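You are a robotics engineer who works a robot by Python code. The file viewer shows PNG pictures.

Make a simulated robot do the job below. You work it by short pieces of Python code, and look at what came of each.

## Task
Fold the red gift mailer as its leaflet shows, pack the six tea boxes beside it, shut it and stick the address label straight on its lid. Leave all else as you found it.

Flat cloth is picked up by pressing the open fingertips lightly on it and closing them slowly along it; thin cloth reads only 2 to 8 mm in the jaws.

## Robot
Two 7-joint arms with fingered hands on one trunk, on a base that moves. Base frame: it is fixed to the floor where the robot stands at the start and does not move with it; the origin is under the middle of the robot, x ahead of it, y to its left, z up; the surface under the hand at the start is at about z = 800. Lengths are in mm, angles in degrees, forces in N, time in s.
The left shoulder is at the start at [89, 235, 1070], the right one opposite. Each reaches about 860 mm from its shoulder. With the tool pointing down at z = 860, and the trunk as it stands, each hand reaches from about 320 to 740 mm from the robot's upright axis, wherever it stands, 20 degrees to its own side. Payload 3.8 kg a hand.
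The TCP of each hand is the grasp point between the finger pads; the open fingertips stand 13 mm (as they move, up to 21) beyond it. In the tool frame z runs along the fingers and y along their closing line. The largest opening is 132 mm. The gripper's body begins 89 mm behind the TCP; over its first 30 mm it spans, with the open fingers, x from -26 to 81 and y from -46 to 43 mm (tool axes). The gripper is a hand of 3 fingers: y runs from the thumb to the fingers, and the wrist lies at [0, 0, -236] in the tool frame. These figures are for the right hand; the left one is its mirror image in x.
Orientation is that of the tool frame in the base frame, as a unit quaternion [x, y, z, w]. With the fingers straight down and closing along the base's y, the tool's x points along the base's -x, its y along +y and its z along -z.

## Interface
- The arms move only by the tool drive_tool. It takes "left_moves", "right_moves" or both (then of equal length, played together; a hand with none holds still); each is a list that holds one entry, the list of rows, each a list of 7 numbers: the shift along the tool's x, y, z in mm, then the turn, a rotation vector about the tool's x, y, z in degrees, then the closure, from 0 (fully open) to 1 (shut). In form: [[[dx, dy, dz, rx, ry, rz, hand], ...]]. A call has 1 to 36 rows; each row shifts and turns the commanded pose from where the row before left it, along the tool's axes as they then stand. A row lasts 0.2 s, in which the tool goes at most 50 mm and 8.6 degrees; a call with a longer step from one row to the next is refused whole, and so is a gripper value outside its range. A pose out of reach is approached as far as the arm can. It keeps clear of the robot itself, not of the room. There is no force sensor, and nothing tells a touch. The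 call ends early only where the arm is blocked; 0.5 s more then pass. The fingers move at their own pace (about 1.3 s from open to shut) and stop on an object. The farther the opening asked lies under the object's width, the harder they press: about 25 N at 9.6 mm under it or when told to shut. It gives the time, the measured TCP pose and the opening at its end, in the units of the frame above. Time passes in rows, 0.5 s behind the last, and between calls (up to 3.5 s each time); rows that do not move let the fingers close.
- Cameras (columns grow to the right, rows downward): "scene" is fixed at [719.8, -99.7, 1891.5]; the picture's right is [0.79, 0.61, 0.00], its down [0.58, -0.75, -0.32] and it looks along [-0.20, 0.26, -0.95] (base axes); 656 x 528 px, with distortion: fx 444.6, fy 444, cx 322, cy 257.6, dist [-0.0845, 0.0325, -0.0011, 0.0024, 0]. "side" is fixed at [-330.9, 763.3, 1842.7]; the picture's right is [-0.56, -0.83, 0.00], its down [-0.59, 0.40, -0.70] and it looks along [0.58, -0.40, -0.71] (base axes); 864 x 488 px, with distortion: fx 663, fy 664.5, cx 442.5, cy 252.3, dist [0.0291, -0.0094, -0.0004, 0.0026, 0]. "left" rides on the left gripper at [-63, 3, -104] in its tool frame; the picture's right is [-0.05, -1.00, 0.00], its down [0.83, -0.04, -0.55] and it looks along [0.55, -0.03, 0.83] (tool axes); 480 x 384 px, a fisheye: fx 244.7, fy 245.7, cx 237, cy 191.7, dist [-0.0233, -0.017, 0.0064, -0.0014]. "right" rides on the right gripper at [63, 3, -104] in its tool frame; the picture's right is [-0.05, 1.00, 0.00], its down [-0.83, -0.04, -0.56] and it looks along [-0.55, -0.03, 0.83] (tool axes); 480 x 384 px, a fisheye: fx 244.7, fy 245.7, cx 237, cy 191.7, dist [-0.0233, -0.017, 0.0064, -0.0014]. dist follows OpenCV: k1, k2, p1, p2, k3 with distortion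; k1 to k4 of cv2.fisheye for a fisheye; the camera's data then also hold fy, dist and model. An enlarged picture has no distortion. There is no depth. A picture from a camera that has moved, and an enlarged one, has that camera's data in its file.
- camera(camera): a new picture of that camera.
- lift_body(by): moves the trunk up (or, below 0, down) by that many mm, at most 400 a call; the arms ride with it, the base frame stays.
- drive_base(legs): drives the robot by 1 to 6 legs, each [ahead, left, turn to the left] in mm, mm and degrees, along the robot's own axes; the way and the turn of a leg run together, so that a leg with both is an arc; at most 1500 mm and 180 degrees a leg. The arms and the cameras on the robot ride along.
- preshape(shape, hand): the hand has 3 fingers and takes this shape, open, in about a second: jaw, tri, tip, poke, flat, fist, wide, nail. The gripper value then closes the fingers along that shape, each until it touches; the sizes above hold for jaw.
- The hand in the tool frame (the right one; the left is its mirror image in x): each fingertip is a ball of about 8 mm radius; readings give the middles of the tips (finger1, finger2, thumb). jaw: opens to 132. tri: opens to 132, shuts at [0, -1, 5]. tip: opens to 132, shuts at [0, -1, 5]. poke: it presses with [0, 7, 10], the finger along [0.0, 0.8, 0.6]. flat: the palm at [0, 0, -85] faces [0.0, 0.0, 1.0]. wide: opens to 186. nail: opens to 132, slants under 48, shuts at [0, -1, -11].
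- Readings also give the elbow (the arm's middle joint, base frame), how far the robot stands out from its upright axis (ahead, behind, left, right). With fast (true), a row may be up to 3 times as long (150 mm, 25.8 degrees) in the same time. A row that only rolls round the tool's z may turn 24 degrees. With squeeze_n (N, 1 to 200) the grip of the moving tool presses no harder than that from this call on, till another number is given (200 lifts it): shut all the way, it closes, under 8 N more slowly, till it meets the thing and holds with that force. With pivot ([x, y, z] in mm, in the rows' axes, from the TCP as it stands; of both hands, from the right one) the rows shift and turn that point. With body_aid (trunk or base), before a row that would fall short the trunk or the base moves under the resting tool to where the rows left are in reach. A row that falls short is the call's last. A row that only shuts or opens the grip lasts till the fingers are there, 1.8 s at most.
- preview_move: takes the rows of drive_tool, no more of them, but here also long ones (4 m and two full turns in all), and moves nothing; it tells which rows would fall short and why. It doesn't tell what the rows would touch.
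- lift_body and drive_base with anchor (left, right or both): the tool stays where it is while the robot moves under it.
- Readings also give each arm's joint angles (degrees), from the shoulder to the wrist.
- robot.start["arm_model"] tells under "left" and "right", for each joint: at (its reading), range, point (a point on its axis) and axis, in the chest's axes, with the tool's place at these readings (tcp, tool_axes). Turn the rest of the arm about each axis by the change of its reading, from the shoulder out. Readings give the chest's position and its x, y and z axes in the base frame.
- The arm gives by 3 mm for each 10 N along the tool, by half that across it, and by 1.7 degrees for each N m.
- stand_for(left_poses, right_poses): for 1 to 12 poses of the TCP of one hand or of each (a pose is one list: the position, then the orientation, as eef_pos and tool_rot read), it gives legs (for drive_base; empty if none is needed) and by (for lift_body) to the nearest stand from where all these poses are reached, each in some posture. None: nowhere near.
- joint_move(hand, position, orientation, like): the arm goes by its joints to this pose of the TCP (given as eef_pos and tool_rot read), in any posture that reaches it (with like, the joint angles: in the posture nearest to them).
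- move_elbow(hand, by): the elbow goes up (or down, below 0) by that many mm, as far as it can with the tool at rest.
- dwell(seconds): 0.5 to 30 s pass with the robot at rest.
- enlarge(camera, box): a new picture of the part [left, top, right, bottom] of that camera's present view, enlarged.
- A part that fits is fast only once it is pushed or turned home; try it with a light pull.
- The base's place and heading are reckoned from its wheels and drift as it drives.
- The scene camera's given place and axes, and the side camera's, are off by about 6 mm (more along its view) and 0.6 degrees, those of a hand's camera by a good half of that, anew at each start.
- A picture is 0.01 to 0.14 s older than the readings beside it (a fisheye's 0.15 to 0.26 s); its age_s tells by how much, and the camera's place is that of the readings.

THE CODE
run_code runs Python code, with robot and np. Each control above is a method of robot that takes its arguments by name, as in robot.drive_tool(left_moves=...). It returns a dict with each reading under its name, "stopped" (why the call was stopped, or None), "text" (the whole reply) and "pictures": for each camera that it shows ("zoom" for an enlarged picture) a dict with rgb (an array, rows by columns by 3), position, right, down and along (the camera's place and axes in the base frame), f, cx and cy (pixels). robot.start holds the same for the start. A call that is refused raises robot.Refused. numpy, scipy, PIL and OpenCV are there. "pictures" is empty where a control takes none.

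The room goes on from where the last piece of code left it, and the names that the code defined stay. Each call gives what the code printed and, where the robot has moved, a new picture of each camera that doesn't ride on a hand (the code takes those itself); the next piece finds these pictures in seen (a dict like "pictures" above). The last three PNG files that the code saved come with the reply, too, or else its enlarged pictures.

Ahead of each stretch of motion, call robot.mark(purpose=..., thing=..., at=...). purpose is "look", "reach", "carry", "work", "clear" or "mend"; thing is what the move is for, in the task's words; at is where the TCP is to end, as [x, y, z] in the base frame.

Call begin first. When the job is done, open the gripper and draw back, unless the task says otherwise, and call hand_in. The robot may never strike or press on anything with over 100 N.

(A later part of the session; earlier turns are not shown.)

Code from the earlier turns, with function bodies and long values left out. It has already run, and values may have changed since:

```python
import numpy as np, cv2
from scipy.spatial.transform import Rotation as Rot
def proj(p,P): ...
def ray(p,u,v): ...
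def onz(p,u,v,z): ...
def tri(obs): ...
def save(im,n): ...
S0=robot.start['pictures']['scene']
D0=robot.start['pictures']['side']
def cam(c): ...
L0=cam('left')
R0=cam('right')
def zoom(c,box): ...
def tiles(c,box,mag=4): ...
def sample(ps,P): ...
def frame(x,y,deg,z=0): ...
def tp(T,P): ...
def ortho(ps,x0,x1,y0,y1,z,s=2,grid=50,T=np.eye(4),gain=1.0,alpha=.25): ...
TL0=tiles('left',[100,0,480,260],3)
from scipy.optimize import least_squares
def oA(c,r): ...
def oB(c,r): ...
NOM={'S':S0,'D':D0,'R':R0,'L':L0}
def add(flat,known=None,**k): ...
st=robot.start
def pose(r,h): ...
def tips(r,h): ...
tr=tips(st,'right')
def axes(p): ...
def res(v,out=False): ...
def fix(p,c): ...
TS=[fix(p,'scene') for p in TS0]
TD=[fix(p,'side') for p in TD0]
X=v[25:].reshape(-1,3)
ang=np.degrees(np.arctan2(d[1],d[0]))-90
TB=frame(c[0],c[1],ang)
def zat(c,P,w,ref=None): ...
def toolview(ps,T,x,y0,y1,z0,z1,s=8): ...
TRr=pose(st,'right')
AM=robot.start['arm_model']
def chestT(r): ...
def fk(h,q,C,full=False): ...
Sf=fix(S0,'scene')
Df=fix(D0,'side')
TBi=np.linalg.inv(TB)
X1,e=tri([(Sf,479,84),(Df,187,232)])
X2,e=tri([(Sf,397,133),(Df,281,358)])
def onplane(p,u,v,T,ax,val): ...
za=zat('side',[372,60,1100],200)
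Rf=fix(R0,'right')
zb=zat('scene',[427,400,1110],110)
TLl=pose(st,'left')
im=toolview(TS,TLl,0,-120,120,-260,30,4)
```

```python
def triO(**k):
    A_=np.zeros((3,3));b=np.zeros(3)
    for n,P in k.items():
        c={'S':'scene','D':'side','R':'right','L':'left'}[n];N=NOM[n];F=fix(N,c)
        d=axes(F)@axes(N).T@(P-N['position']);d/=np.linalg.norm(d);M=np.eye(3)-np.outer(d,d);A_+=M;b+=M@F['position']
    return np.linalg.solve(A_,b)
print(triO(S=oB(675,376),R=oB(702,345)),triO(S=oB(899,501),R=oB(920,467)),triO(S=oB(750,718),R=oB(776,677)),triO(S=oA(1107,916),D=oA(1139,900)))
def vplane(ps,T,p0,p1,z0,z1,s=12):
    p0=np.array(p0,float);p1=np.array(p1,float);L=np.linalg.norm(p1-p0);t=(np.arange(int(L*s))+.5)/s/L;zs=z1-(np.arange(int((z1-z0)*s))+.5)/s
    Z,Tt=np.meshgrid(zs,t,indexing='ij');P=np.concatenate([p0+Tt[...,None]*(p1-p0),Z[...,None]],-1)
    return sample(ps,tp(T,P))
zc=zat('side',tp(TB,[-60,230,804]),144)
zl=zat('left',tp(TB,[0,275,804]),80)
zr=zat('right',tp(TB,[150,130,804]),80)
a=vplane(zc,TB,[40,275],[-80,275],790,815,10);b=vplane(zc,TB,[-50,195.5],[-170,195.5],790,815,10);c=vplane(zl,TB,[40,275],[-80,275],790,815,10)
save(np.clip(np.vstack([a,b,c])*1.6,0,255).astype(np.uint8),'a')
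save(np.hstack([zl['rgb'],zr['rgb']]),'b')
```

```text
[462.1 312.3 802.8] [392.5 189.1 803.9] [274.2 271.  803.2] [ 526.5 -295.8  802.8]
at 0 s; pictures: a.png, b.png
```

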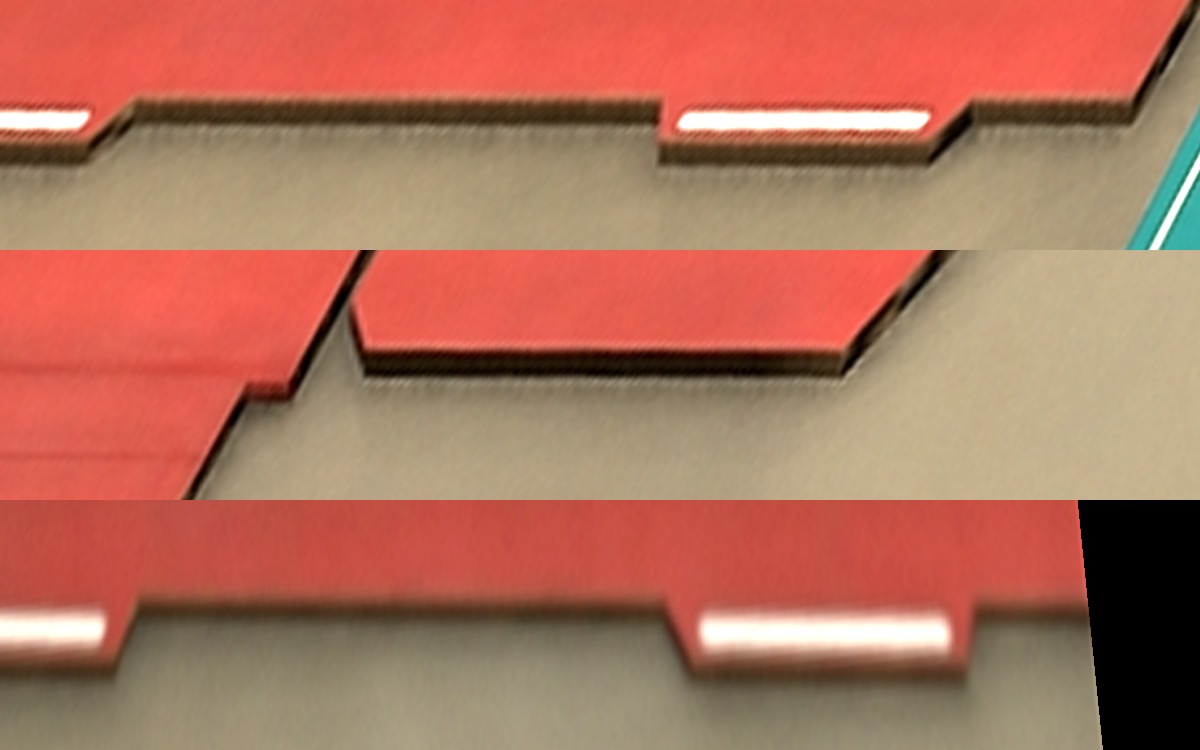

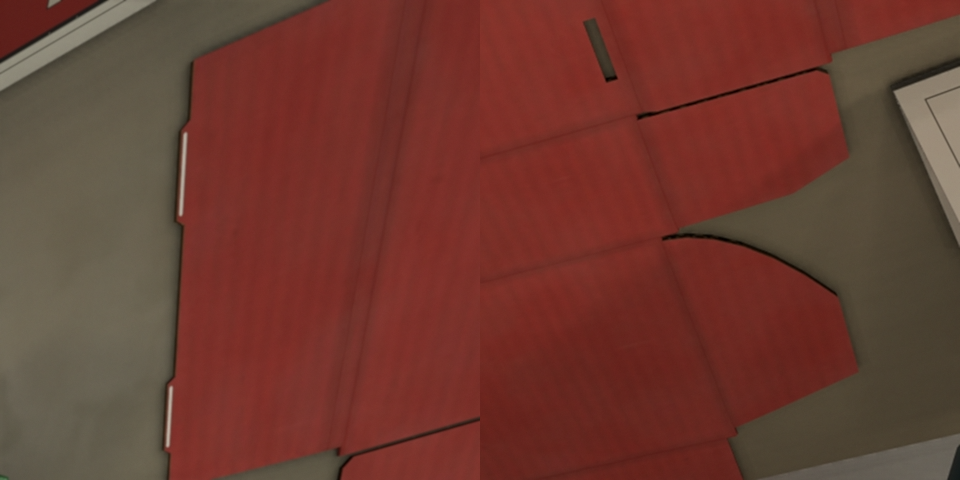

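```python
zt=zat('side',tr[0]+[0,0,10],144)
def planeview(ps,T,o,ex,ey,w,h,s):
    a=(np.arange(int(w*s))+.5)/s;b=(np.arange(int(h*s))+.5)/s;B_,A_=np.meshgrid(b,a,indexing='ij')
    return sample(ps,tp(T,np.array(o,float)+A_[...,None]*np.array(ex,float)+B_[...,None]*np.array(ey,float)))
ims=[]
for yy in (81,83):
    im=planeview(zt,TRr,[30,yy,-15],[-1,0,0],[0,0,1],60,40,15).copy()
    im=np.clip(im*1.6,0,255).astype(np.uint8)
    for zz in range(-15,25,5): cv2.line(im,(0,(zz+15)*15),(900,(zz+15)*15),(255,255,0),1);cv2.putText(im,str(zz),(2,(zz+15)*15-2),0,.5,(255,255,0))
    ims.append(im)
save(np.vstack(ims),'a')
im=zt['rgb'].copy();im=cv2.resize(im,None,fx=4,fy=4,interpolation=cv2.INTER_CUBIC)
for P in tr[:2]:
    uv=(proj(zt,P)+.5)*4;cv2.circle(im,tuple(int(k) for k in uv),int(8*zt['f']/((P-zt['position'])@zt['along'])*4),(255,255,0),1)
c=(proj(zt,tr[:2].mean(0))*4).astype(int);save(im[c[1]-300:c[1]+200,c[0]-300:c[0]+300],'b')
for uv in [(485,55),(490,30),(497,5)]: print(tp(TBi,onz(Sf,*uv,0)))
save(np.clip(zoom('side',[0,200,400,488])['rgb']*1.3,0,255).astype(np.uint8),'c')
```

```text
[ 340.5 1834.3    0. ]
[ 332.5 2018.     0. ]
[ 334.9 2216.2   -0. ]
at 0 s; pictures: a.png, b.png, c.png
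```

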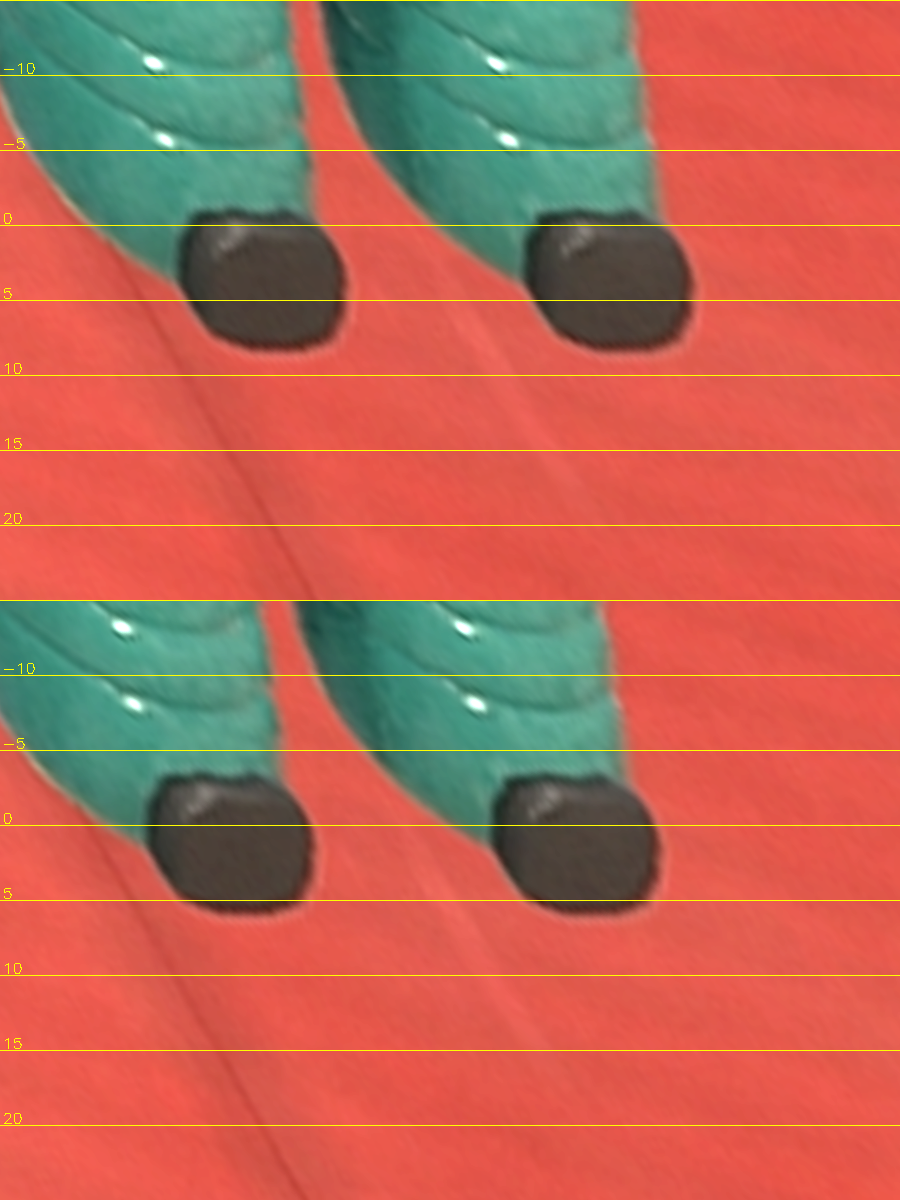

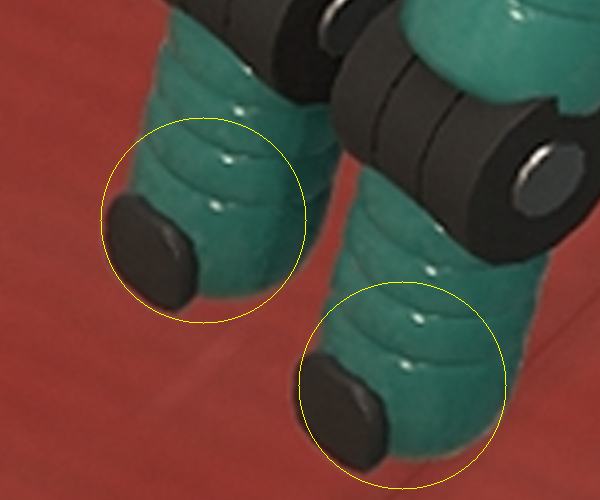

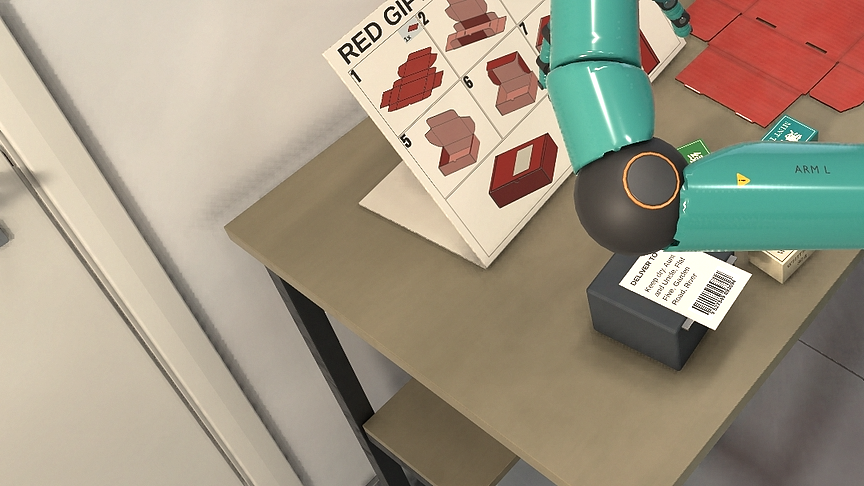

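```python
ZT=802.2
def unit(a): a=np.array(a,float);return a/np.linalg.norm(a)
def ori(az,tilt,roll=0):
    # tool z leans toward azimuth az by tilt; roll 0: thumb on the near/lower side (y toward az)
    a=np.radians(az);t=np.radians(tilt);f=np.array([np.cos(a),np.sin(a),0])
    z=f*np.sin(t)+np.array([0,0,-np.cos(t)]);y=f*np.cos(t)+np.array([0,0,np.sin(t)]);x=np.cross(y,z)
    return np.array([x,y,z]).T@Rot.from_euler('z',roll,degrees=True).as_matrix()
def mk(R,p,off=(0,0,0)):
    T=np.eye(4);T[:3,:3]=R;T[:3,3]=np.array(p,float)-R@np.array(off,float);return T
TB=frame(TB[0,3],TB[1,3],ang,ZT);TBi=np.linalg.inv(TB)
def ik(h,T,C,q0,w=0.02):
    lo,hi=np.array(AM[h]['range']).T
    def f(q):
        G=fk(h,q,C);return np.concatenate([G[:3,3]-T[:3,3],np.degrees(cv2.Rodrigues(T[:3,:3].T@G[:3,:3])[0].ravel())*3,w*(q-q0)])
    s=least_squares(f,np.clip(q0,lo+1.1,hi-1.1),bounds=(lo+1,hi-1),max_nfev=60)
    return s.x,np.linalg.norm(s.fun[:6])
C0=frame(0.3,-1.6,0)@chestT(st)
keys={'Rfront':('right',mk(ori(0,20),[-160,-60,9])),'Rfront45':('right',mk(ori(35,25),[-160,-60,9])),'Rfront2':('right',mk(ori(0,45),[-50,-60,55])),
'Rdust':('right',mk(ori(90,20),[205,-180,9])),'Rdust70':('right',mk(ori(70,20),[205,-180,9])),'Rside':('right',mk(ori(90,20),[0,-283,9])),
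'Lside':('left',mk(ori(-90,20),[0,283,9])),'Lhold':('left',mk(ori(0,0,90),[10,30,15])),'Lhold25':('left',mk(ori(0,25,90),[10,30,15])),'Rback':('right',mk(ori(90,45),[60,-100,60]))}
for U in (-560,-520,-490):
    C=TB@frame(U,0,0,-ZT)@C0;print(U)
    for n,(h,T) in keys.items():
        q,e=ik(h,TB@T,C,np.array(st[h+'_joint angles']));print('  ',n,round(e,1),q.round(),tp(TBi,fk(h,q,C,True)[1][3]).round())
def p7(T): return list(T[:3,3])+list(Rot.from_matrix(T[:3,:3]).as_quat())
print(robot.stand_for(left_poses=[p7(TB@T) for h,T in keys.values() if h=='left'],right_poses=[p7(TB@T) for h,T in keys.values() if h=='right'])['text'])
```

```text
-560
   Rfront 0.0 [  85.   40.  -56.  135.   55. -114.   98.] [-191. -340.  138.]
   Rfront45 0.0 [ 78.  51. -51. 141.  54. -96.  60.] [-222. -404.  140.]
   Rfront2 0.0 [  87.   42.  -58.  130.   29. -109.   87.] [-189. -349.  151.]
   Rdust 31.7 [110.  30. -59.  11.  95. -78. -87.] [-147. -247.  249.]
   Rdust70 15.4 [110.  30. -59.  11.  94. -76. -68.] [-147. -245.  249.]
   Rside 0.0 [ 79.  73. -46.  87. 100. -82. -60.] [-271. -489.  222.]
   Lside 93.3 [ 144.   78. -146.  118. -123.   20. -171.] [-273.  455.  402.]
   Lhold 0.0 [ 104.   35.  -61.   77. -101.   97.  152.] [-153.  279.  221.]
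   Lhold25 11.1 [ 157.   23. -146.   98.  -66.   25.  171.] [-215.  161.  465.]
   Rback 0.0 [ 83.  50. -34.  73. 102. -80. -58.] [-205. -393.  166.]
-520
   Rfront 0.0 [  89.   40.  -62.  141.   58. -114.  109.] [-142. -331.  153.]
   Rfront45 13.4 [  67.   37.  -40.  143.   50. -114.   54.] [-206. -356.   62.]
   Rfront2 0.0 [  88.   42.  -62.  137.   30. -114.   94.] [-145. -342.  156.]
   Rdust 8.1 [110.  31. -59.  11.  96. -85. -88.] [-107. -249.  250.]
   Rdust70 0.1 [104.  40. -58.  35.  93. -79. -55.] [-117. -310.  234.]
   Rside 0.0 [ 75.  80. -46.  98. 103. -78. -57.] [-260. -511.  237.]
   Lside 89.0 [ 146.   81. -146.  124. -122.   26. -171.] [-248.  467.  403.]
   Lhold 0.0 [  97.   35.  -54.   88. -106.  103.  159.] [-121.  292.  190.]
   Lhold25 0.0 [  78.   26.  -39.  110. -146.  114.  156.] [-165.  281.   85.]
   Rback 0.0 [ 77.  53. -31.  85. 101. -79. -51.] [-187. -418.  152.]
-490
   Rfront 7.2 [  93.   37.  -67.  143.   63. -114.  117.] [-101. -312.  169.]
   Rfront45 29.8 [  73.   37.  -46.  143.   56. -114.   63.] [-155. -348.   84.]
   Rfront2 0.0 [  98.   43.  -72.  142.   36. -114.  107.] [ -99. -334.  200.]
   Rdust 0.1 [103.  41. -57.  37.  95. -86. -74.] [ -89. -317.  231.]
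   Rdust70 0.0 [ 98.  48. -56.  54.  91. -79. -46.] [-104. -358.  222.]
   Rside 0.0 [ 76.  86. -50. 105. 106. -72. -55.] [-251. -524.  260.]
   Lside 86.1 [ 147.   84. -146.  129. -122.   31. -171.] [-228.  475.  402.]
   Lhold 0.0 [101.  40. -62.  96. -99.  98. 166.] [-90. 310. 217.]
   Lhold25 0.0 [  80.   30.  -45.  117. -141.  114.  165.] [-129.  297.  101.]
   Rback 0.0 [ 73.  55. -28.  94. 100. -78. -47.] [-173. -434.  142.]
legs: [[225.0, -300.0, 0.0], [0.0, 0.0, 15.0]]
by: -200.0
at 0 s; pictures: scene, side
```

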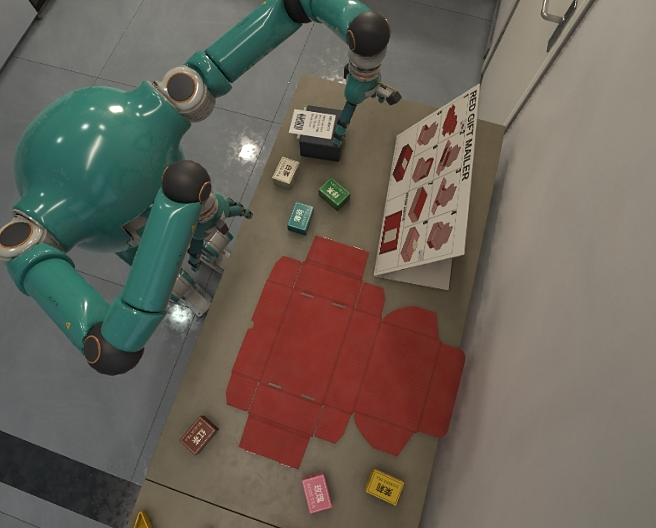

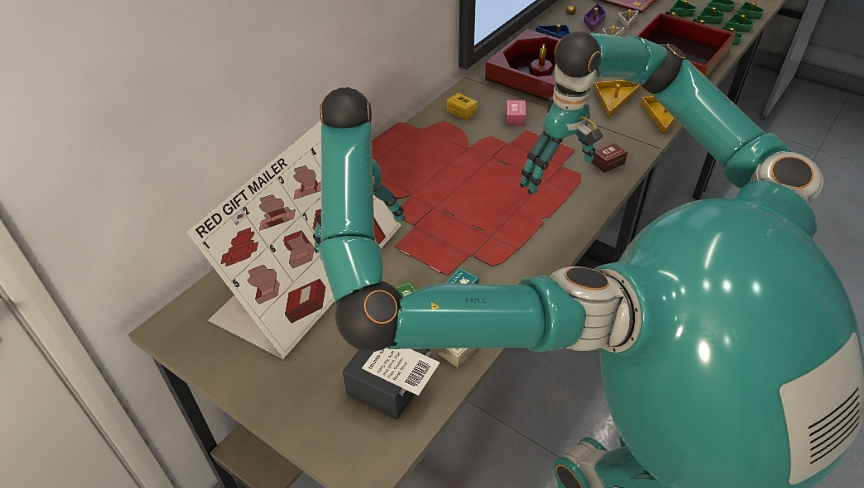

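```python
def ikm(h,T,C,qref=None):
    qref=np.array(qref if qref is not None else {'left':[80,70,-48,95,-100,85,0],'right':[80,70,-48,95,100,-85,0]}[h],float)
    out=[]
    for j7 in (-140,-50,50,140):
        q0=qref.copy();q0[6]=j7
        q,e=ik(h,T,C,q0,w=np.array([.02]*6+[1e-4]))
        if e<1 and not any(abs(q[6]-o[6])<30 for o in out) and abs(q[2]-qref[2])<70: out.append(q)
    return out
keys={'Lside':('left',mk(ori(-90,20),[0,283,9])),'Lside-70':('left',mk(ori(-70,20),[0,283,9])),'Lside2':('left',mk(ori(-90,40),[0,130,55])),'Lside70':('left',mk(ori(-90,70),[0,283,80])),
'Lfront':('left',mk(ori(0,20),[-160,0,9])),'Lhold':('left',mk(ori(0,0,-90),[10,30,15])),'Lhold25':('left',mk(ori(0,25,-90),[10,30,15])),
'Lroll':('left',mk(ori(-90,0),[0,120,50])),'Rroll':('right',mk(ori(90,0),[0,-120,50])),'Rhold':('right',mk(ori(90,0),[0,-30,15])),
'Rfront':('right',mk(ori(0,20),[-160,-60,9])),'Rfront0':('right',mk(ori(0,20),[-160,30,9])),'Rfront20':('right',mk(ori(20,25),[-160,-40,9])),'Rdust80':('right',mk(ori(80,20),[205,-180,9]))}
for U in (-530,):
    C=TB@frame(U,0,0,-ZT)@C0;print(U)
    for n,(h,T) in keys.items():
        print('  ',n,[(q.round(),tp(TBi,fk(h,q,C,True)[1][3]).round()) for q in ikm(h,TB@T,C)])
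```

```text
-530
   Lside [(array([ 72.,  76., -40.,  95., -81.,  82., 123.]), array([-265.,  503.,  218.]))]
   Lside-70 [(array([ 69.,  80., -39., 102., -84.,  75., 146.]), array([-283.,  515.,  226.]))]
   Lside2 [(array([ 73.,  64., -33.,  99., -76.,  75., 134.]), array([-230.,  463.,  174.]))]
   Lside70 [(array([ 53.,  66., -10.,  74., -46.,  88.,  98.]), array([-298.,  500.,  139.]))]
   Lfront [(array([ 101.,   34.,  -71.,  131., -118.,  106.,  -65.]), array([-126.,  275.,  200.])), (array([ 144.,   33., -110.,  131.,   75.,  -63.,  131.]), array([-149.,  215.,  418.]))]
   Lhold [(array([ 101.,   37.,  -59.,   86., -102.,   99.,  -22.]), array([-127.,  293.,  211.])), (array([109.,  40., -72.,  86.,  87., -90., 159.]), array([-123.,  298.,  254.]))]
   Lhold25 [(array([  98.,   42.,  -65.,  109., -125.,   94.,   -6.]), array([-136.,  324.,  203.])), (array([ 93.,  39., -59., 109.,  51., -99., 171.]), array([-142.,  320.,  176.]))]
   Lroll [(array([ 98.,  51., -54.,  97., -97., 102., 155.]), array([-150.,  372.,  228.]))]
   Rroll [(array([101.,  52., -59.,  97.,  86., -99., -25.]), array([-149., -375.,  241.]))]
   Rhold [(array([103.,  38., -64.,  88.,  82., -96., -19.]), array([-126., -300.,  225.]))]
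   Rfront [(array([  98.,   44.,  -70.,  140.,   62., -104.,  112.]), array([-140., -340.,  204.]))]
   Rfront0 [(array([ 106.,   29.,  -75.,  126.,   64., -103.,  117.]), array([-120., -243.,  218.]))]
   Rfront20 [(array([  85.,   41.,  -60.,  143.,   50., -108.,   86.]), array([-163., -346.,  139.]))]
   Rdust80 []
at 0 s; pictures: none, as the robot has not moved
```

```python
LOG=[]
def rd(r,show=True):
    global st
    st=r;LOG.append({k:v for k,v in r.items() if k!='pictures'})
    if r.get('stopped'): print('STOPPED',r['stopped'])
    return r
robot.mark(purpose='reach',thing='red gift mailer',at=[470.,-40.,1054.])
r=rd(robot.drive_base(legs=[[94.4,-204.5,19.0]]));print(r['text'])
```

```text
clock: 2.5
left_eef_pos: [391.0, 352.3, 1062.0]
left_tool_rot: [-0.166, 0.986, 0.0, 0.0]
left_width: 131.8
left_shape: jaw
left_fingertips: [[-11.8, 73.6, 5.2], [12.0, 73.8, 4.9], [-0.1, -74.6, 4.8]]
left_joint angles: [105.0, 102.6, -46.2, 99.2, -69.6, 115.2, -59.7]
left_elbow: [125.3, 375.7, 1162.1]
right_eef_pos: [468.9, -40.2, 1053.8]
right_tool_rot: [-0.163, 0.987, -0.001, 0.0]
right_width: 131.9
right_shape: jaw
right_fingertips: [[11.4, 73.9, 5.0], [-12.7, 74.0, 5.1], [0.8, -75.2, 4.5]]
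right_joint angles: [127.2, 34.1, -49.6, 101.6, 109.3, -113.9, 12.7]
right_elbow: [586.5, -283.2, 1162.5]
trunk travel left (down, up): [-368.0, 114.0]
robot x, y, heading: [124.6, -185.6, 18.7]
stands out: [513.0, 280.0, 600.0, 312.0]
chest position: [167.0, -171.3, 1067.5]
chest axes: [[0.8393, 0.2876, -0.4614], [-0.3244, 0.9459, -0.0007], [0.4362, 0.1503, 0.8872]]
at 3 s; pictures: scene, side
```

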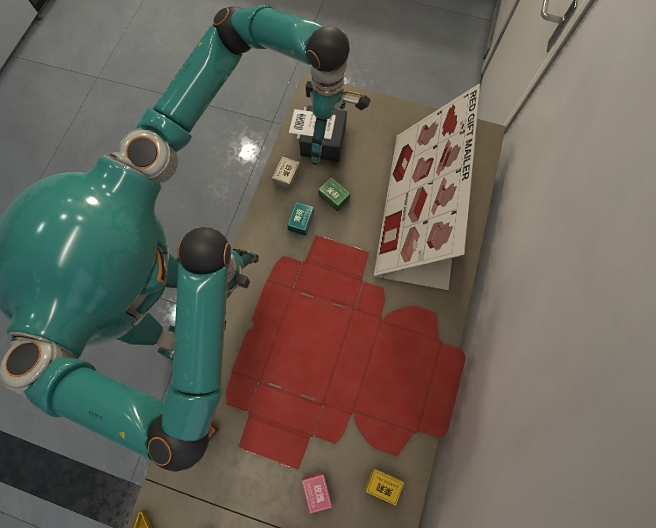

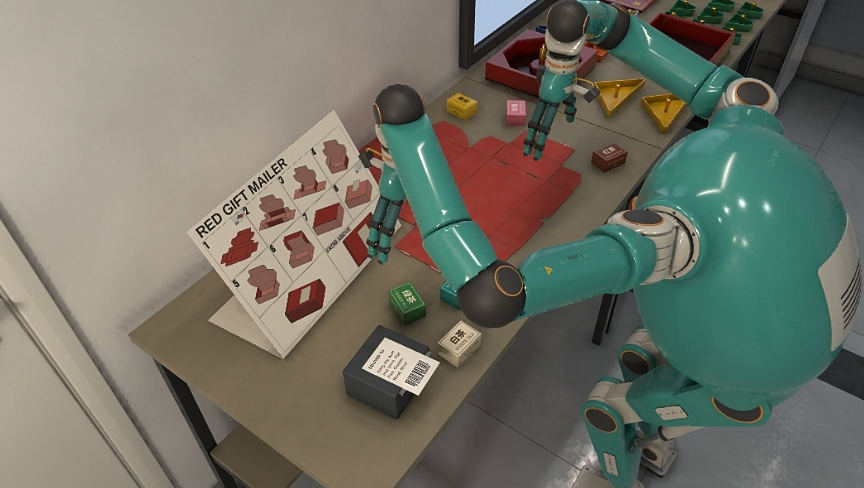

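```python
robot.mark(purpose='reach',thing='front wall of the red gift mailer',at=list(tp(TB,[-165,-50,12])))
r=rd(robot.preshape(shape='poke',hand='right'));print(r['text'])
T=pose(r,'right')
save(zat('side',tp(T,[0,0,-50]),144)['rgb'],'a')
Rn=cam('right');save(cv2.resize(Rn['rgb'],None,fx=2,fy=2,interpolation=cv2.INTER_CUBIC),'b')
```

```text
clock: 4.1
left_eef_pos: [391.5, 351.9, 1062.8]
left_tool_rot: [-0.166, 0.986, 0.0, 0.0]
left_width: 131.8
left_shape: jaw
left_fingertips: [[-11.8, 73.6, 5.2], [12.0, 73.8, 4.9], [-0.1, -74.6, 4.8]]
left_joint angles: [105.0, 102.6, -46.2, 99.2, -69.6, 115.2, -59.7]
left_elbow: [125.3, 375.7, 1162.1]
right_eef_pos: [469.4, -40.6, 1053.9]
right_tool_rot: [-0.163, 0.987, -0.001, 0.0]
right_width: 0.0
right_shape: poke
right_fingertips: [[11.7, 14.7, -17.8], [-12.4, 14.9, -18.4], [0.2, 26.1, -14.5]]
right_joint angles: [127.2, 34.1, -49.6, 101.6, 109.3, -113.9, 12.7]
right_elbow: [586.5, -283.2, 1162.5]
trunk travel left (down, up): [-368.0, 114.0]
robot x, y, heading: [124.9, -185.9, 18.7]
stands out: [513.0, 280.0, 599.0, 312.0]
chest position: [167.2, -172.2, 1066.9]
chest axes: [[0.839, 0.2879, -0.4617], [-0.3245, 0.9459, 0.0], [0.4367, 0.1498, 0.8871]]
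at 4 s; pictures: scene, side, a.png, b.png
```

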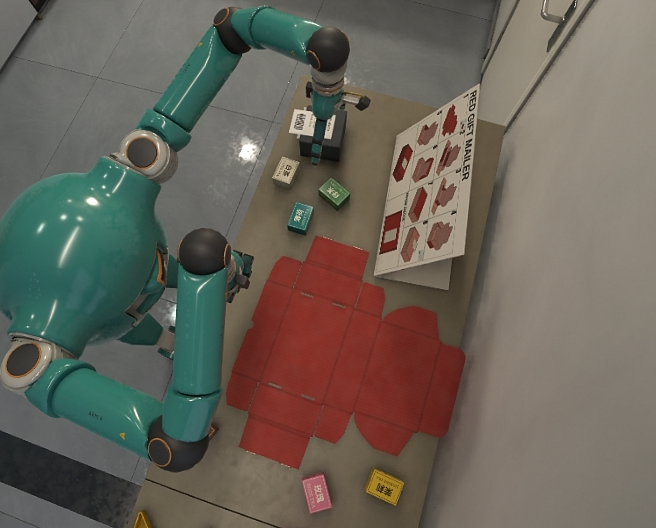

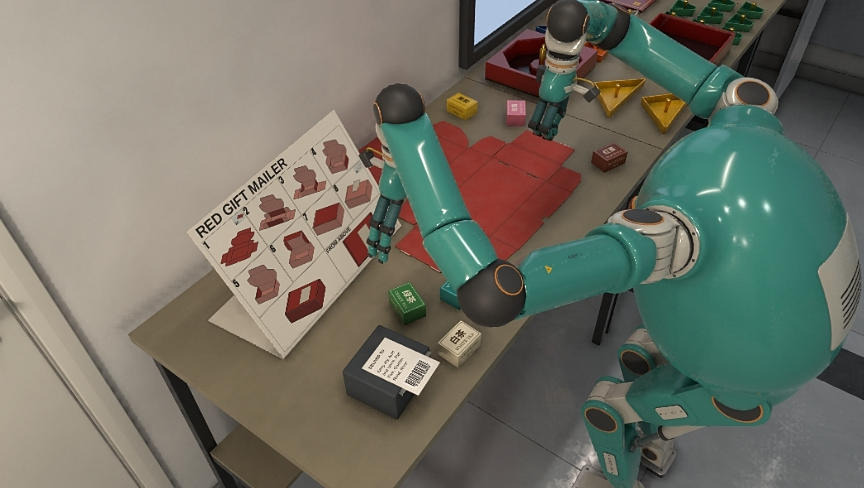

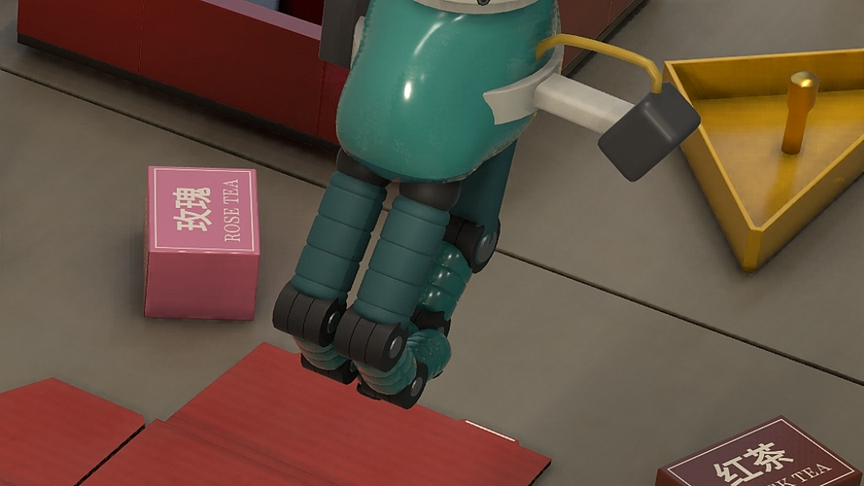

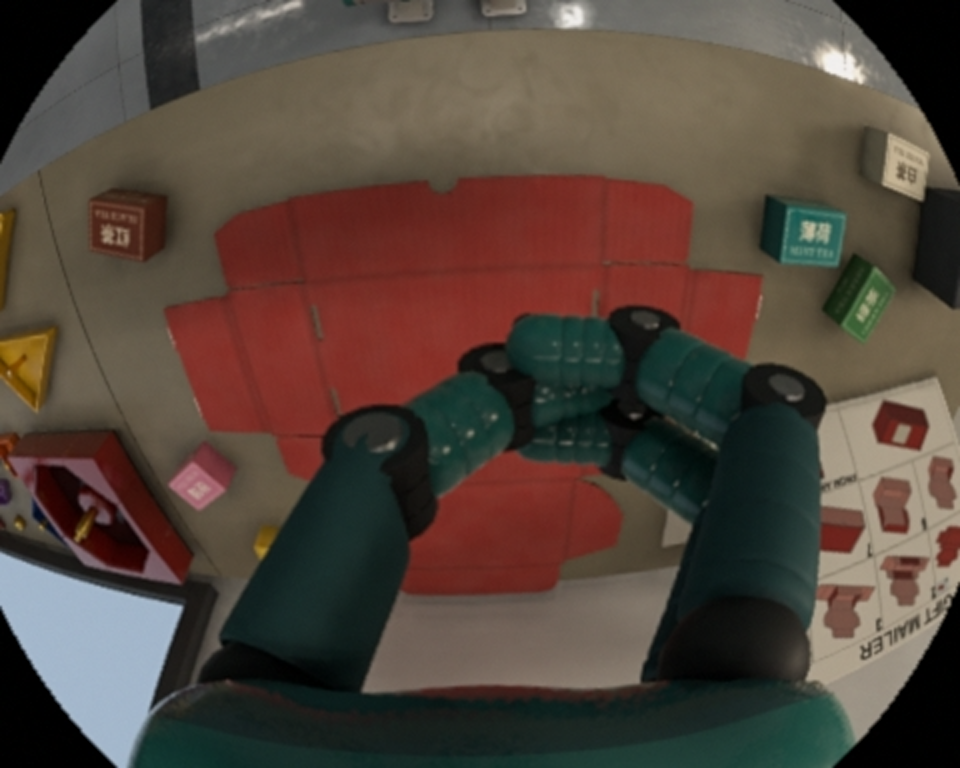

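```python
r=rd(robot.preshape(shape='nail',hand='right'));print(r['right_fingertips'],r['right_width'])
# blank as seen by the hand cameras from the new stand
def htiles(c,box=(40,10,440,300),mag=3): return [fix(p,c) for p in tiles(c,list(box),mag)]
TR=htiles('right');TL=htiles('left',(200,0,480,260))
save(ortho(TR,-200,400,-320,320,2.2,2,grid=20,T=TB,gain=1.4,alpha=.15),'a')
save(ortho(TL,-280,150,50,650,2.2,2,grid=20,T=TB,gain=1.4,alpha=.15),'b')
```

```text
[[12.0, 68.8, 6.4], [-12.1, 69.1, 6.4], [0.3, -70.9, 6.0]] 128.3
at 5 s; pictures: scene, side, a.png, b.png
```

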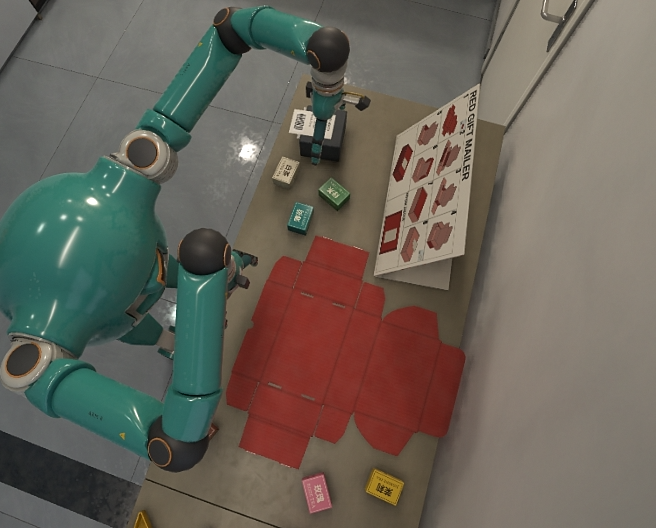

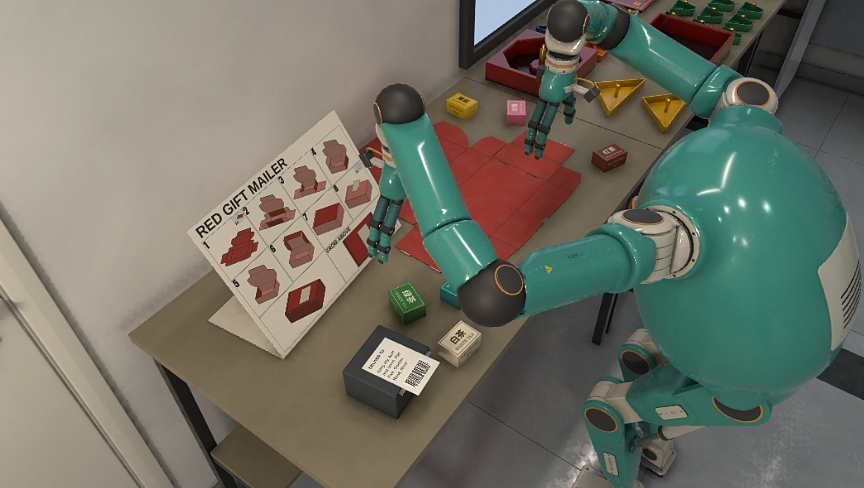

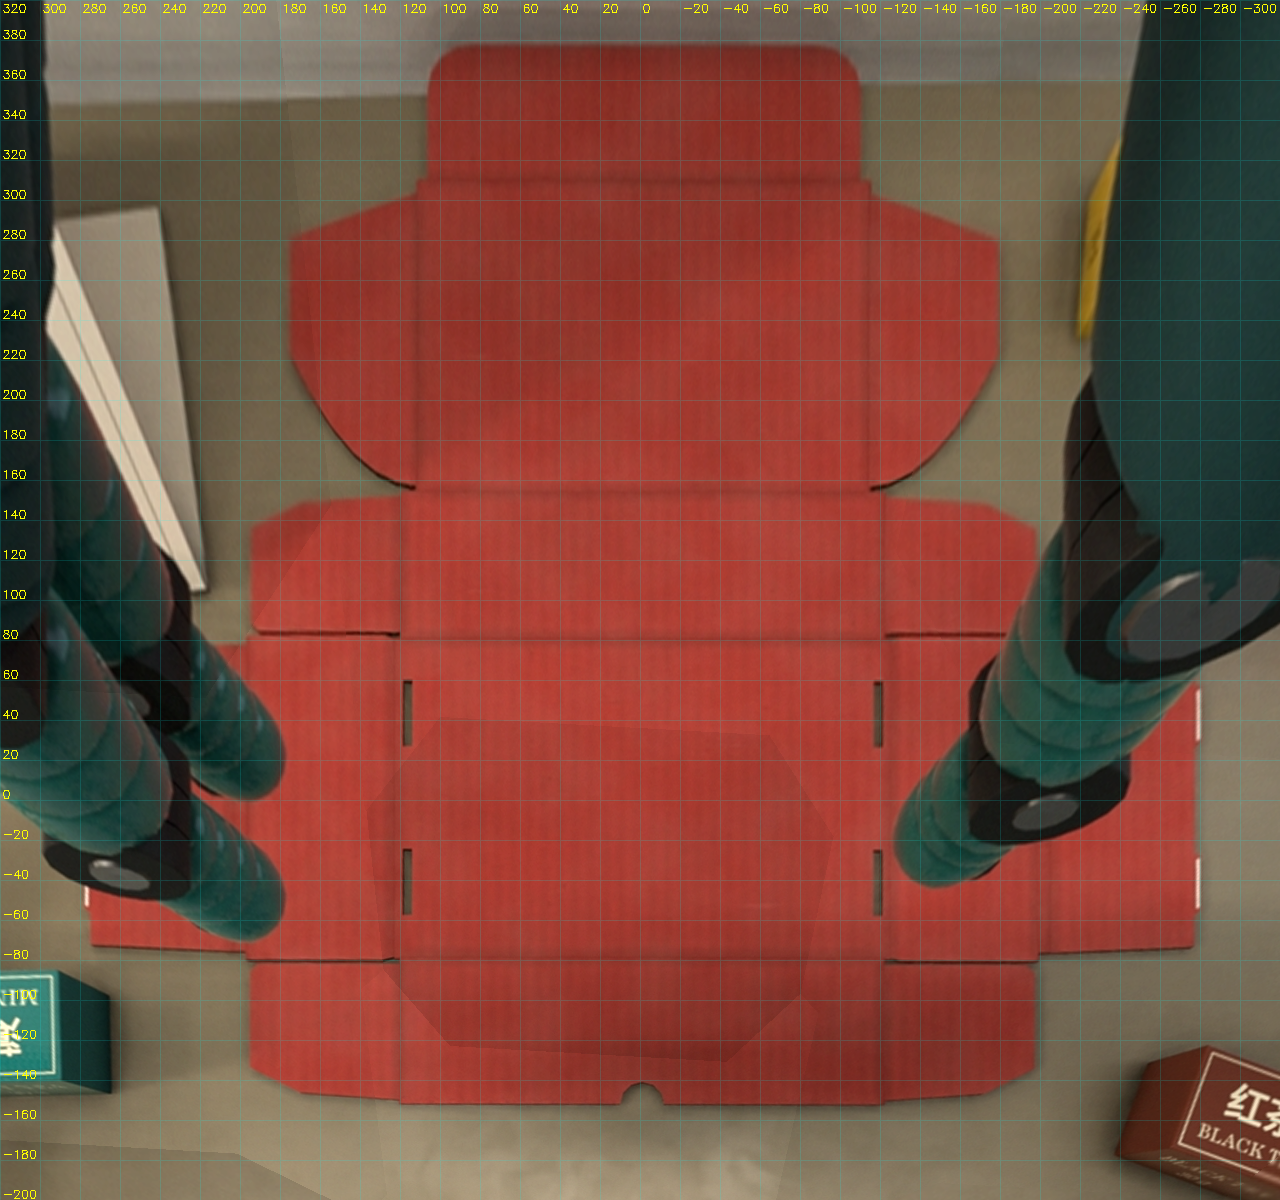

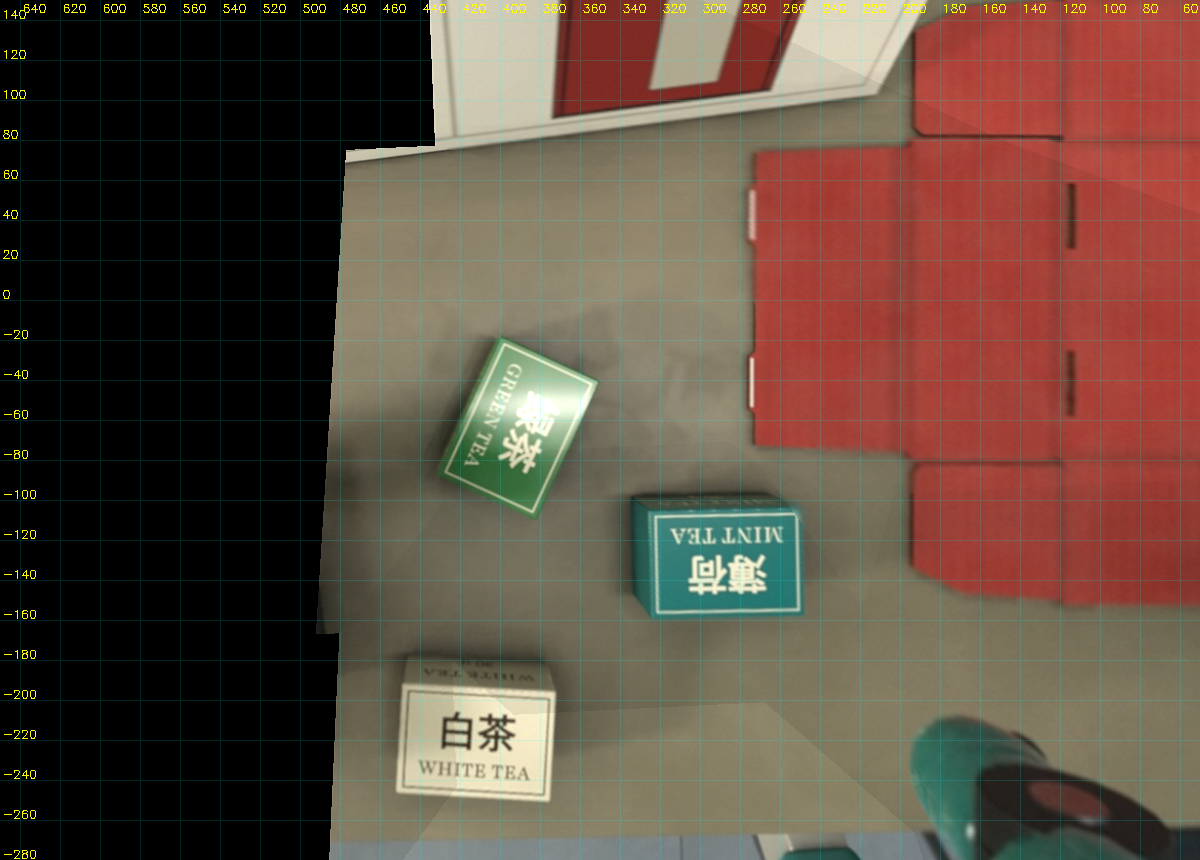

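```python
from scipy.interpolate import PchipInterpolator
inv=np.linalg.inv
CMD={h:pose(st,h) for h in ('left','right')};GR={'left':0.,'right':0.}
def rv(R): return np.degrees(Rot.from_matrix(R).as_rotvec())
def torows(h,Ts,gs):
    rows=[];P=CMD[h]
    for T,g in zip(Ts,gs):
        D=inv(P)@T;rows.append([float(x) for x in list(D[:3,3])+list(rv(D[:3,:3]))+[np.clip(g,0,1)]]);P=T
    return rows
def curB(h): return TBi@CMD[h]
def dense(Ts,gs,v,w,off=(0,0,0)):
    # Ts in B frame, through waypoints, smooth; returns sampler and duration in rows
    P=np.array([tp(T,off) for T in Ts]);Q=np.array([Rot.from_matrix(T[:3,:3]).as_quat() for T in Ts])
    for i in range(1,len(Q)):
        if Q[i]@Q[i-1]<0:Q[i]*=-1
    d=[max(np.linalg.norm(P[i+1]-P[i])/v,np.linalg.norm(rv(Ts[i][:3,:3].T@Ts[i+1][:3,:3]))/w,abs(gs[i+1]-gs[i])/.13,1e-3) for i in range(len(Ts)-1)]
    s=np.r_[0,np.cumsum(d)];fp=PchipInterpolator(s,P);fq=PchipInterpolator(s,Q);fg=PchipInterpolator(s,gs)
    f=lambda t:(mk(Rot.from_quat(fq(t)).as_matrix(),fp(t),off),float(fg(t)))
    tt=np.linspace(0,s[-1],200);S=[f(t) for t in tt]
    dd=[max(np.linalg.norm(a[0][:3,3]-b[0][:3,3])/v,np.linalg.norm(rv(a[0][:3,:3].T@b[0][:3,:3]))/w,abs(a[1]-b[1])/.13,1e-6) for a,b in zip(S,S[1:])]
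    L=np.r_[0,np.cumsum(dd)]
    return (lambda x:f(np.interp(x*L[-1],L,tt))),L[-1]
def ease(n,a=1.5):
    w=np.minimum(1,np.minimum((np.arange(n)+.7)/a,(n-np.arange(n)-.3)/(a+.5)));return np.cumsum(w)/w.sum(),w.sum()
def path(h,way,v=40,w=7.5,off=(0,0,0),n=None,start=None):
    Ts=[start[0] if start else curB(h)];gs=[start[1] if start else GR[h]]
    for x in way:
        T,g=x if isinstance(x,tuple) else (x,None)
        Ts.append(T);gs.append(gs[-1] if g is None else g)
    f,L=dense(Ts,gs,v,w,off)
    m=max(1,int(L))
    while ease(m)[1]<L and m>0:
        m+=1
    m=max(m,n or 0)
    return [f(x) for x in ease(m)[0]]
def pad(p,n): return p+[p[-1]]*(n-len(p))
def args(left,right):
    n=max(len(left or []),len(right or []));a={}
    for h,p in (('left',left),('right',right)):
        if p: p=pad(p,n);a[h+'_moves']=[torows(h,[TB@T for T,g in p],[g for T,g in p])]
    return a
def pre(left=None,right=None):
    r=robot.preview_move(**args(left,right));print(r['text'][:700]);return r
def status(hs=('left','right')):
    for h in hs:
        T=TBi@pose(st,h);c=curB(h)
        print(h,'tcp',T[:3,3],'err',T[:3,3]-c[:3,3],'rot',rv(T[:3,:3]@c[:3,:3].T),'w',st[h+'_width'],'\n   tips',tp(T,st[h+'_fingertips']).tolist() if 0 else np.round(tp(T,st[h+'_fingertips']),1).tolist(),'tool',st[h+'_fingertips'],'\n   q',np.round(st[h+'_joint angles']),'elbow',tp(TBi,st[h+'_elbow']).round())
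def go(left=None,right=None,**kw):
    n=max(len(left or []),len(right or []))
    left=pad(left,n) if left else None;right=pad(right,n) if right else None
    for i in range(0,n,36):
        l=left[i:i+36] if left else None;r_=right[i:i+36] if right else None
        r=rd(robot.drive_tool(**args(l,r_),**kw))
        for h,p in (('left',l),('right',r_)):
            if p: CMD[h]=TB@p[-1][0];GR[h]=p[-1][1]
        if r.get('stopped'):
            print(r['text']);break
    print('t',st['clock']);status()
    return r
def mark(p,thing,PB): robot.mark(purpose=p,thing=thing,at=[float(x) for x in tp(TB,PB[:3,3] if np.shape(PB)==(4,4) else PB)])
def down(yaz): return ori(yaz,0)
HL=mk(down(255),[10,35,60])
pl=path('left',[(mk(down(170),[-50,220,200]),.08),(HL,.15)])
pr=path('right',[(mk(ori(45,10),[-150,-30,170]),.45),(mk(ori(5,20),[-150,-55,50]),.8)],n=len(pl))
print(len(pl),len(pr));pre(pl,pr)
```

```text
24 24
every row is in reach
left fingertips at the last pose, as now bent (base frame): [[609.0, -54.0, 857.0], [633.0, -52.0, 857.0], [611.0, 96.0, 858.0]]
right fingertips at the last pose, as now bent (base frame): [[549.0, -76.0, 870.0], [559.0, -98.0, 870.0], [434.0, -141.0, 822.0]]
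at 5 s; pictures: scene, side
```

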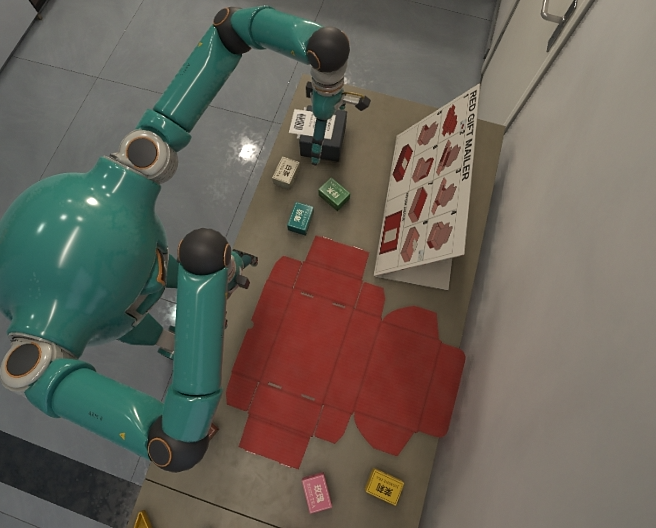

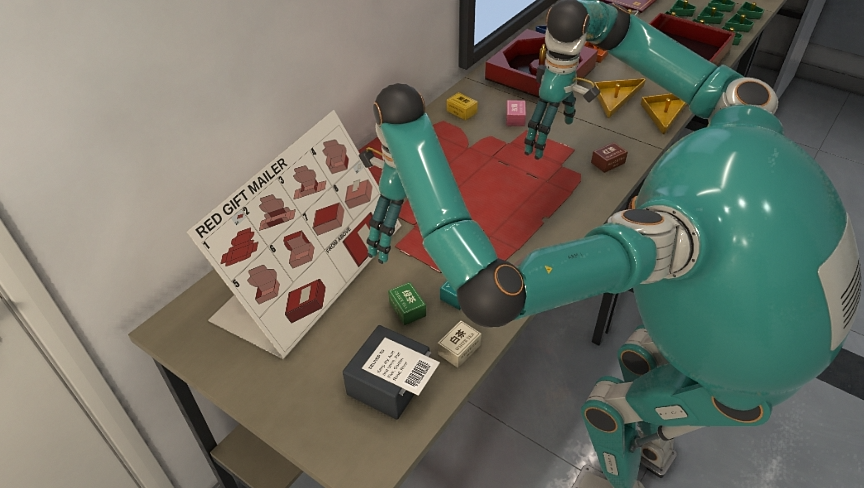

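```python
mark('reach','front wall of the red gift mailer',pr[-1][0])
go(pl,pr)
T=pose(st,'right')
Rn=cam('right');Ln=cam('left')
save(np.hstack([cv2.resize(p['rgb'],None,fx=1.5,fy=1.5,interpolation=cv2.INTER_CUBIC) for p in (Ln,Rn)]),'a')
save(zat('side',tp(T,[0,0,-50]),144)['rgb'],'b')
save(zat('right',tp(T,[0,0,-10]),160,Rn)['rgb'],'c')
```

```text
t 10.3
left tcp [ 7.9 33.8 60.1] err [-2.1 -1.2  0.1] rot [ 0.   0.1 -0.1] w 112.6 
   tips [[-19.7, -24.2, 53.8], [2.3, -31.8, 54.6], [24.4, 96.3, 54.8]] tool [[-11.6, 63.2, 6.3], [11.7, 64.8, 5.5], [-0.3, -64.6, 5.3]] 
   q [116.  44. -75.  89. -86.  90. 146.] elbow [-114.  305.  293.]
right tcp [-150.4  -54.5   49.8] err [-0.4  0.5 -0.2] rot [ 0.4 -0.1  0.2] w 27.5 
   tips [[-137.0, -41.3, 67.9], [-134.1, -64.9, 67.6], [-176.4, -57.9, 54.4]] tool [[12.1, 19.9, -11.9], [-11.7, 20.5, -11.5], [-1.0, -23.0, -13.4]] 
   q [116.  50. -78. 141.  73. -92. 112.] elbow [-123. -342.  301.]
at 10 s; pictures: scene, side, a.png, b.png, c.png
```

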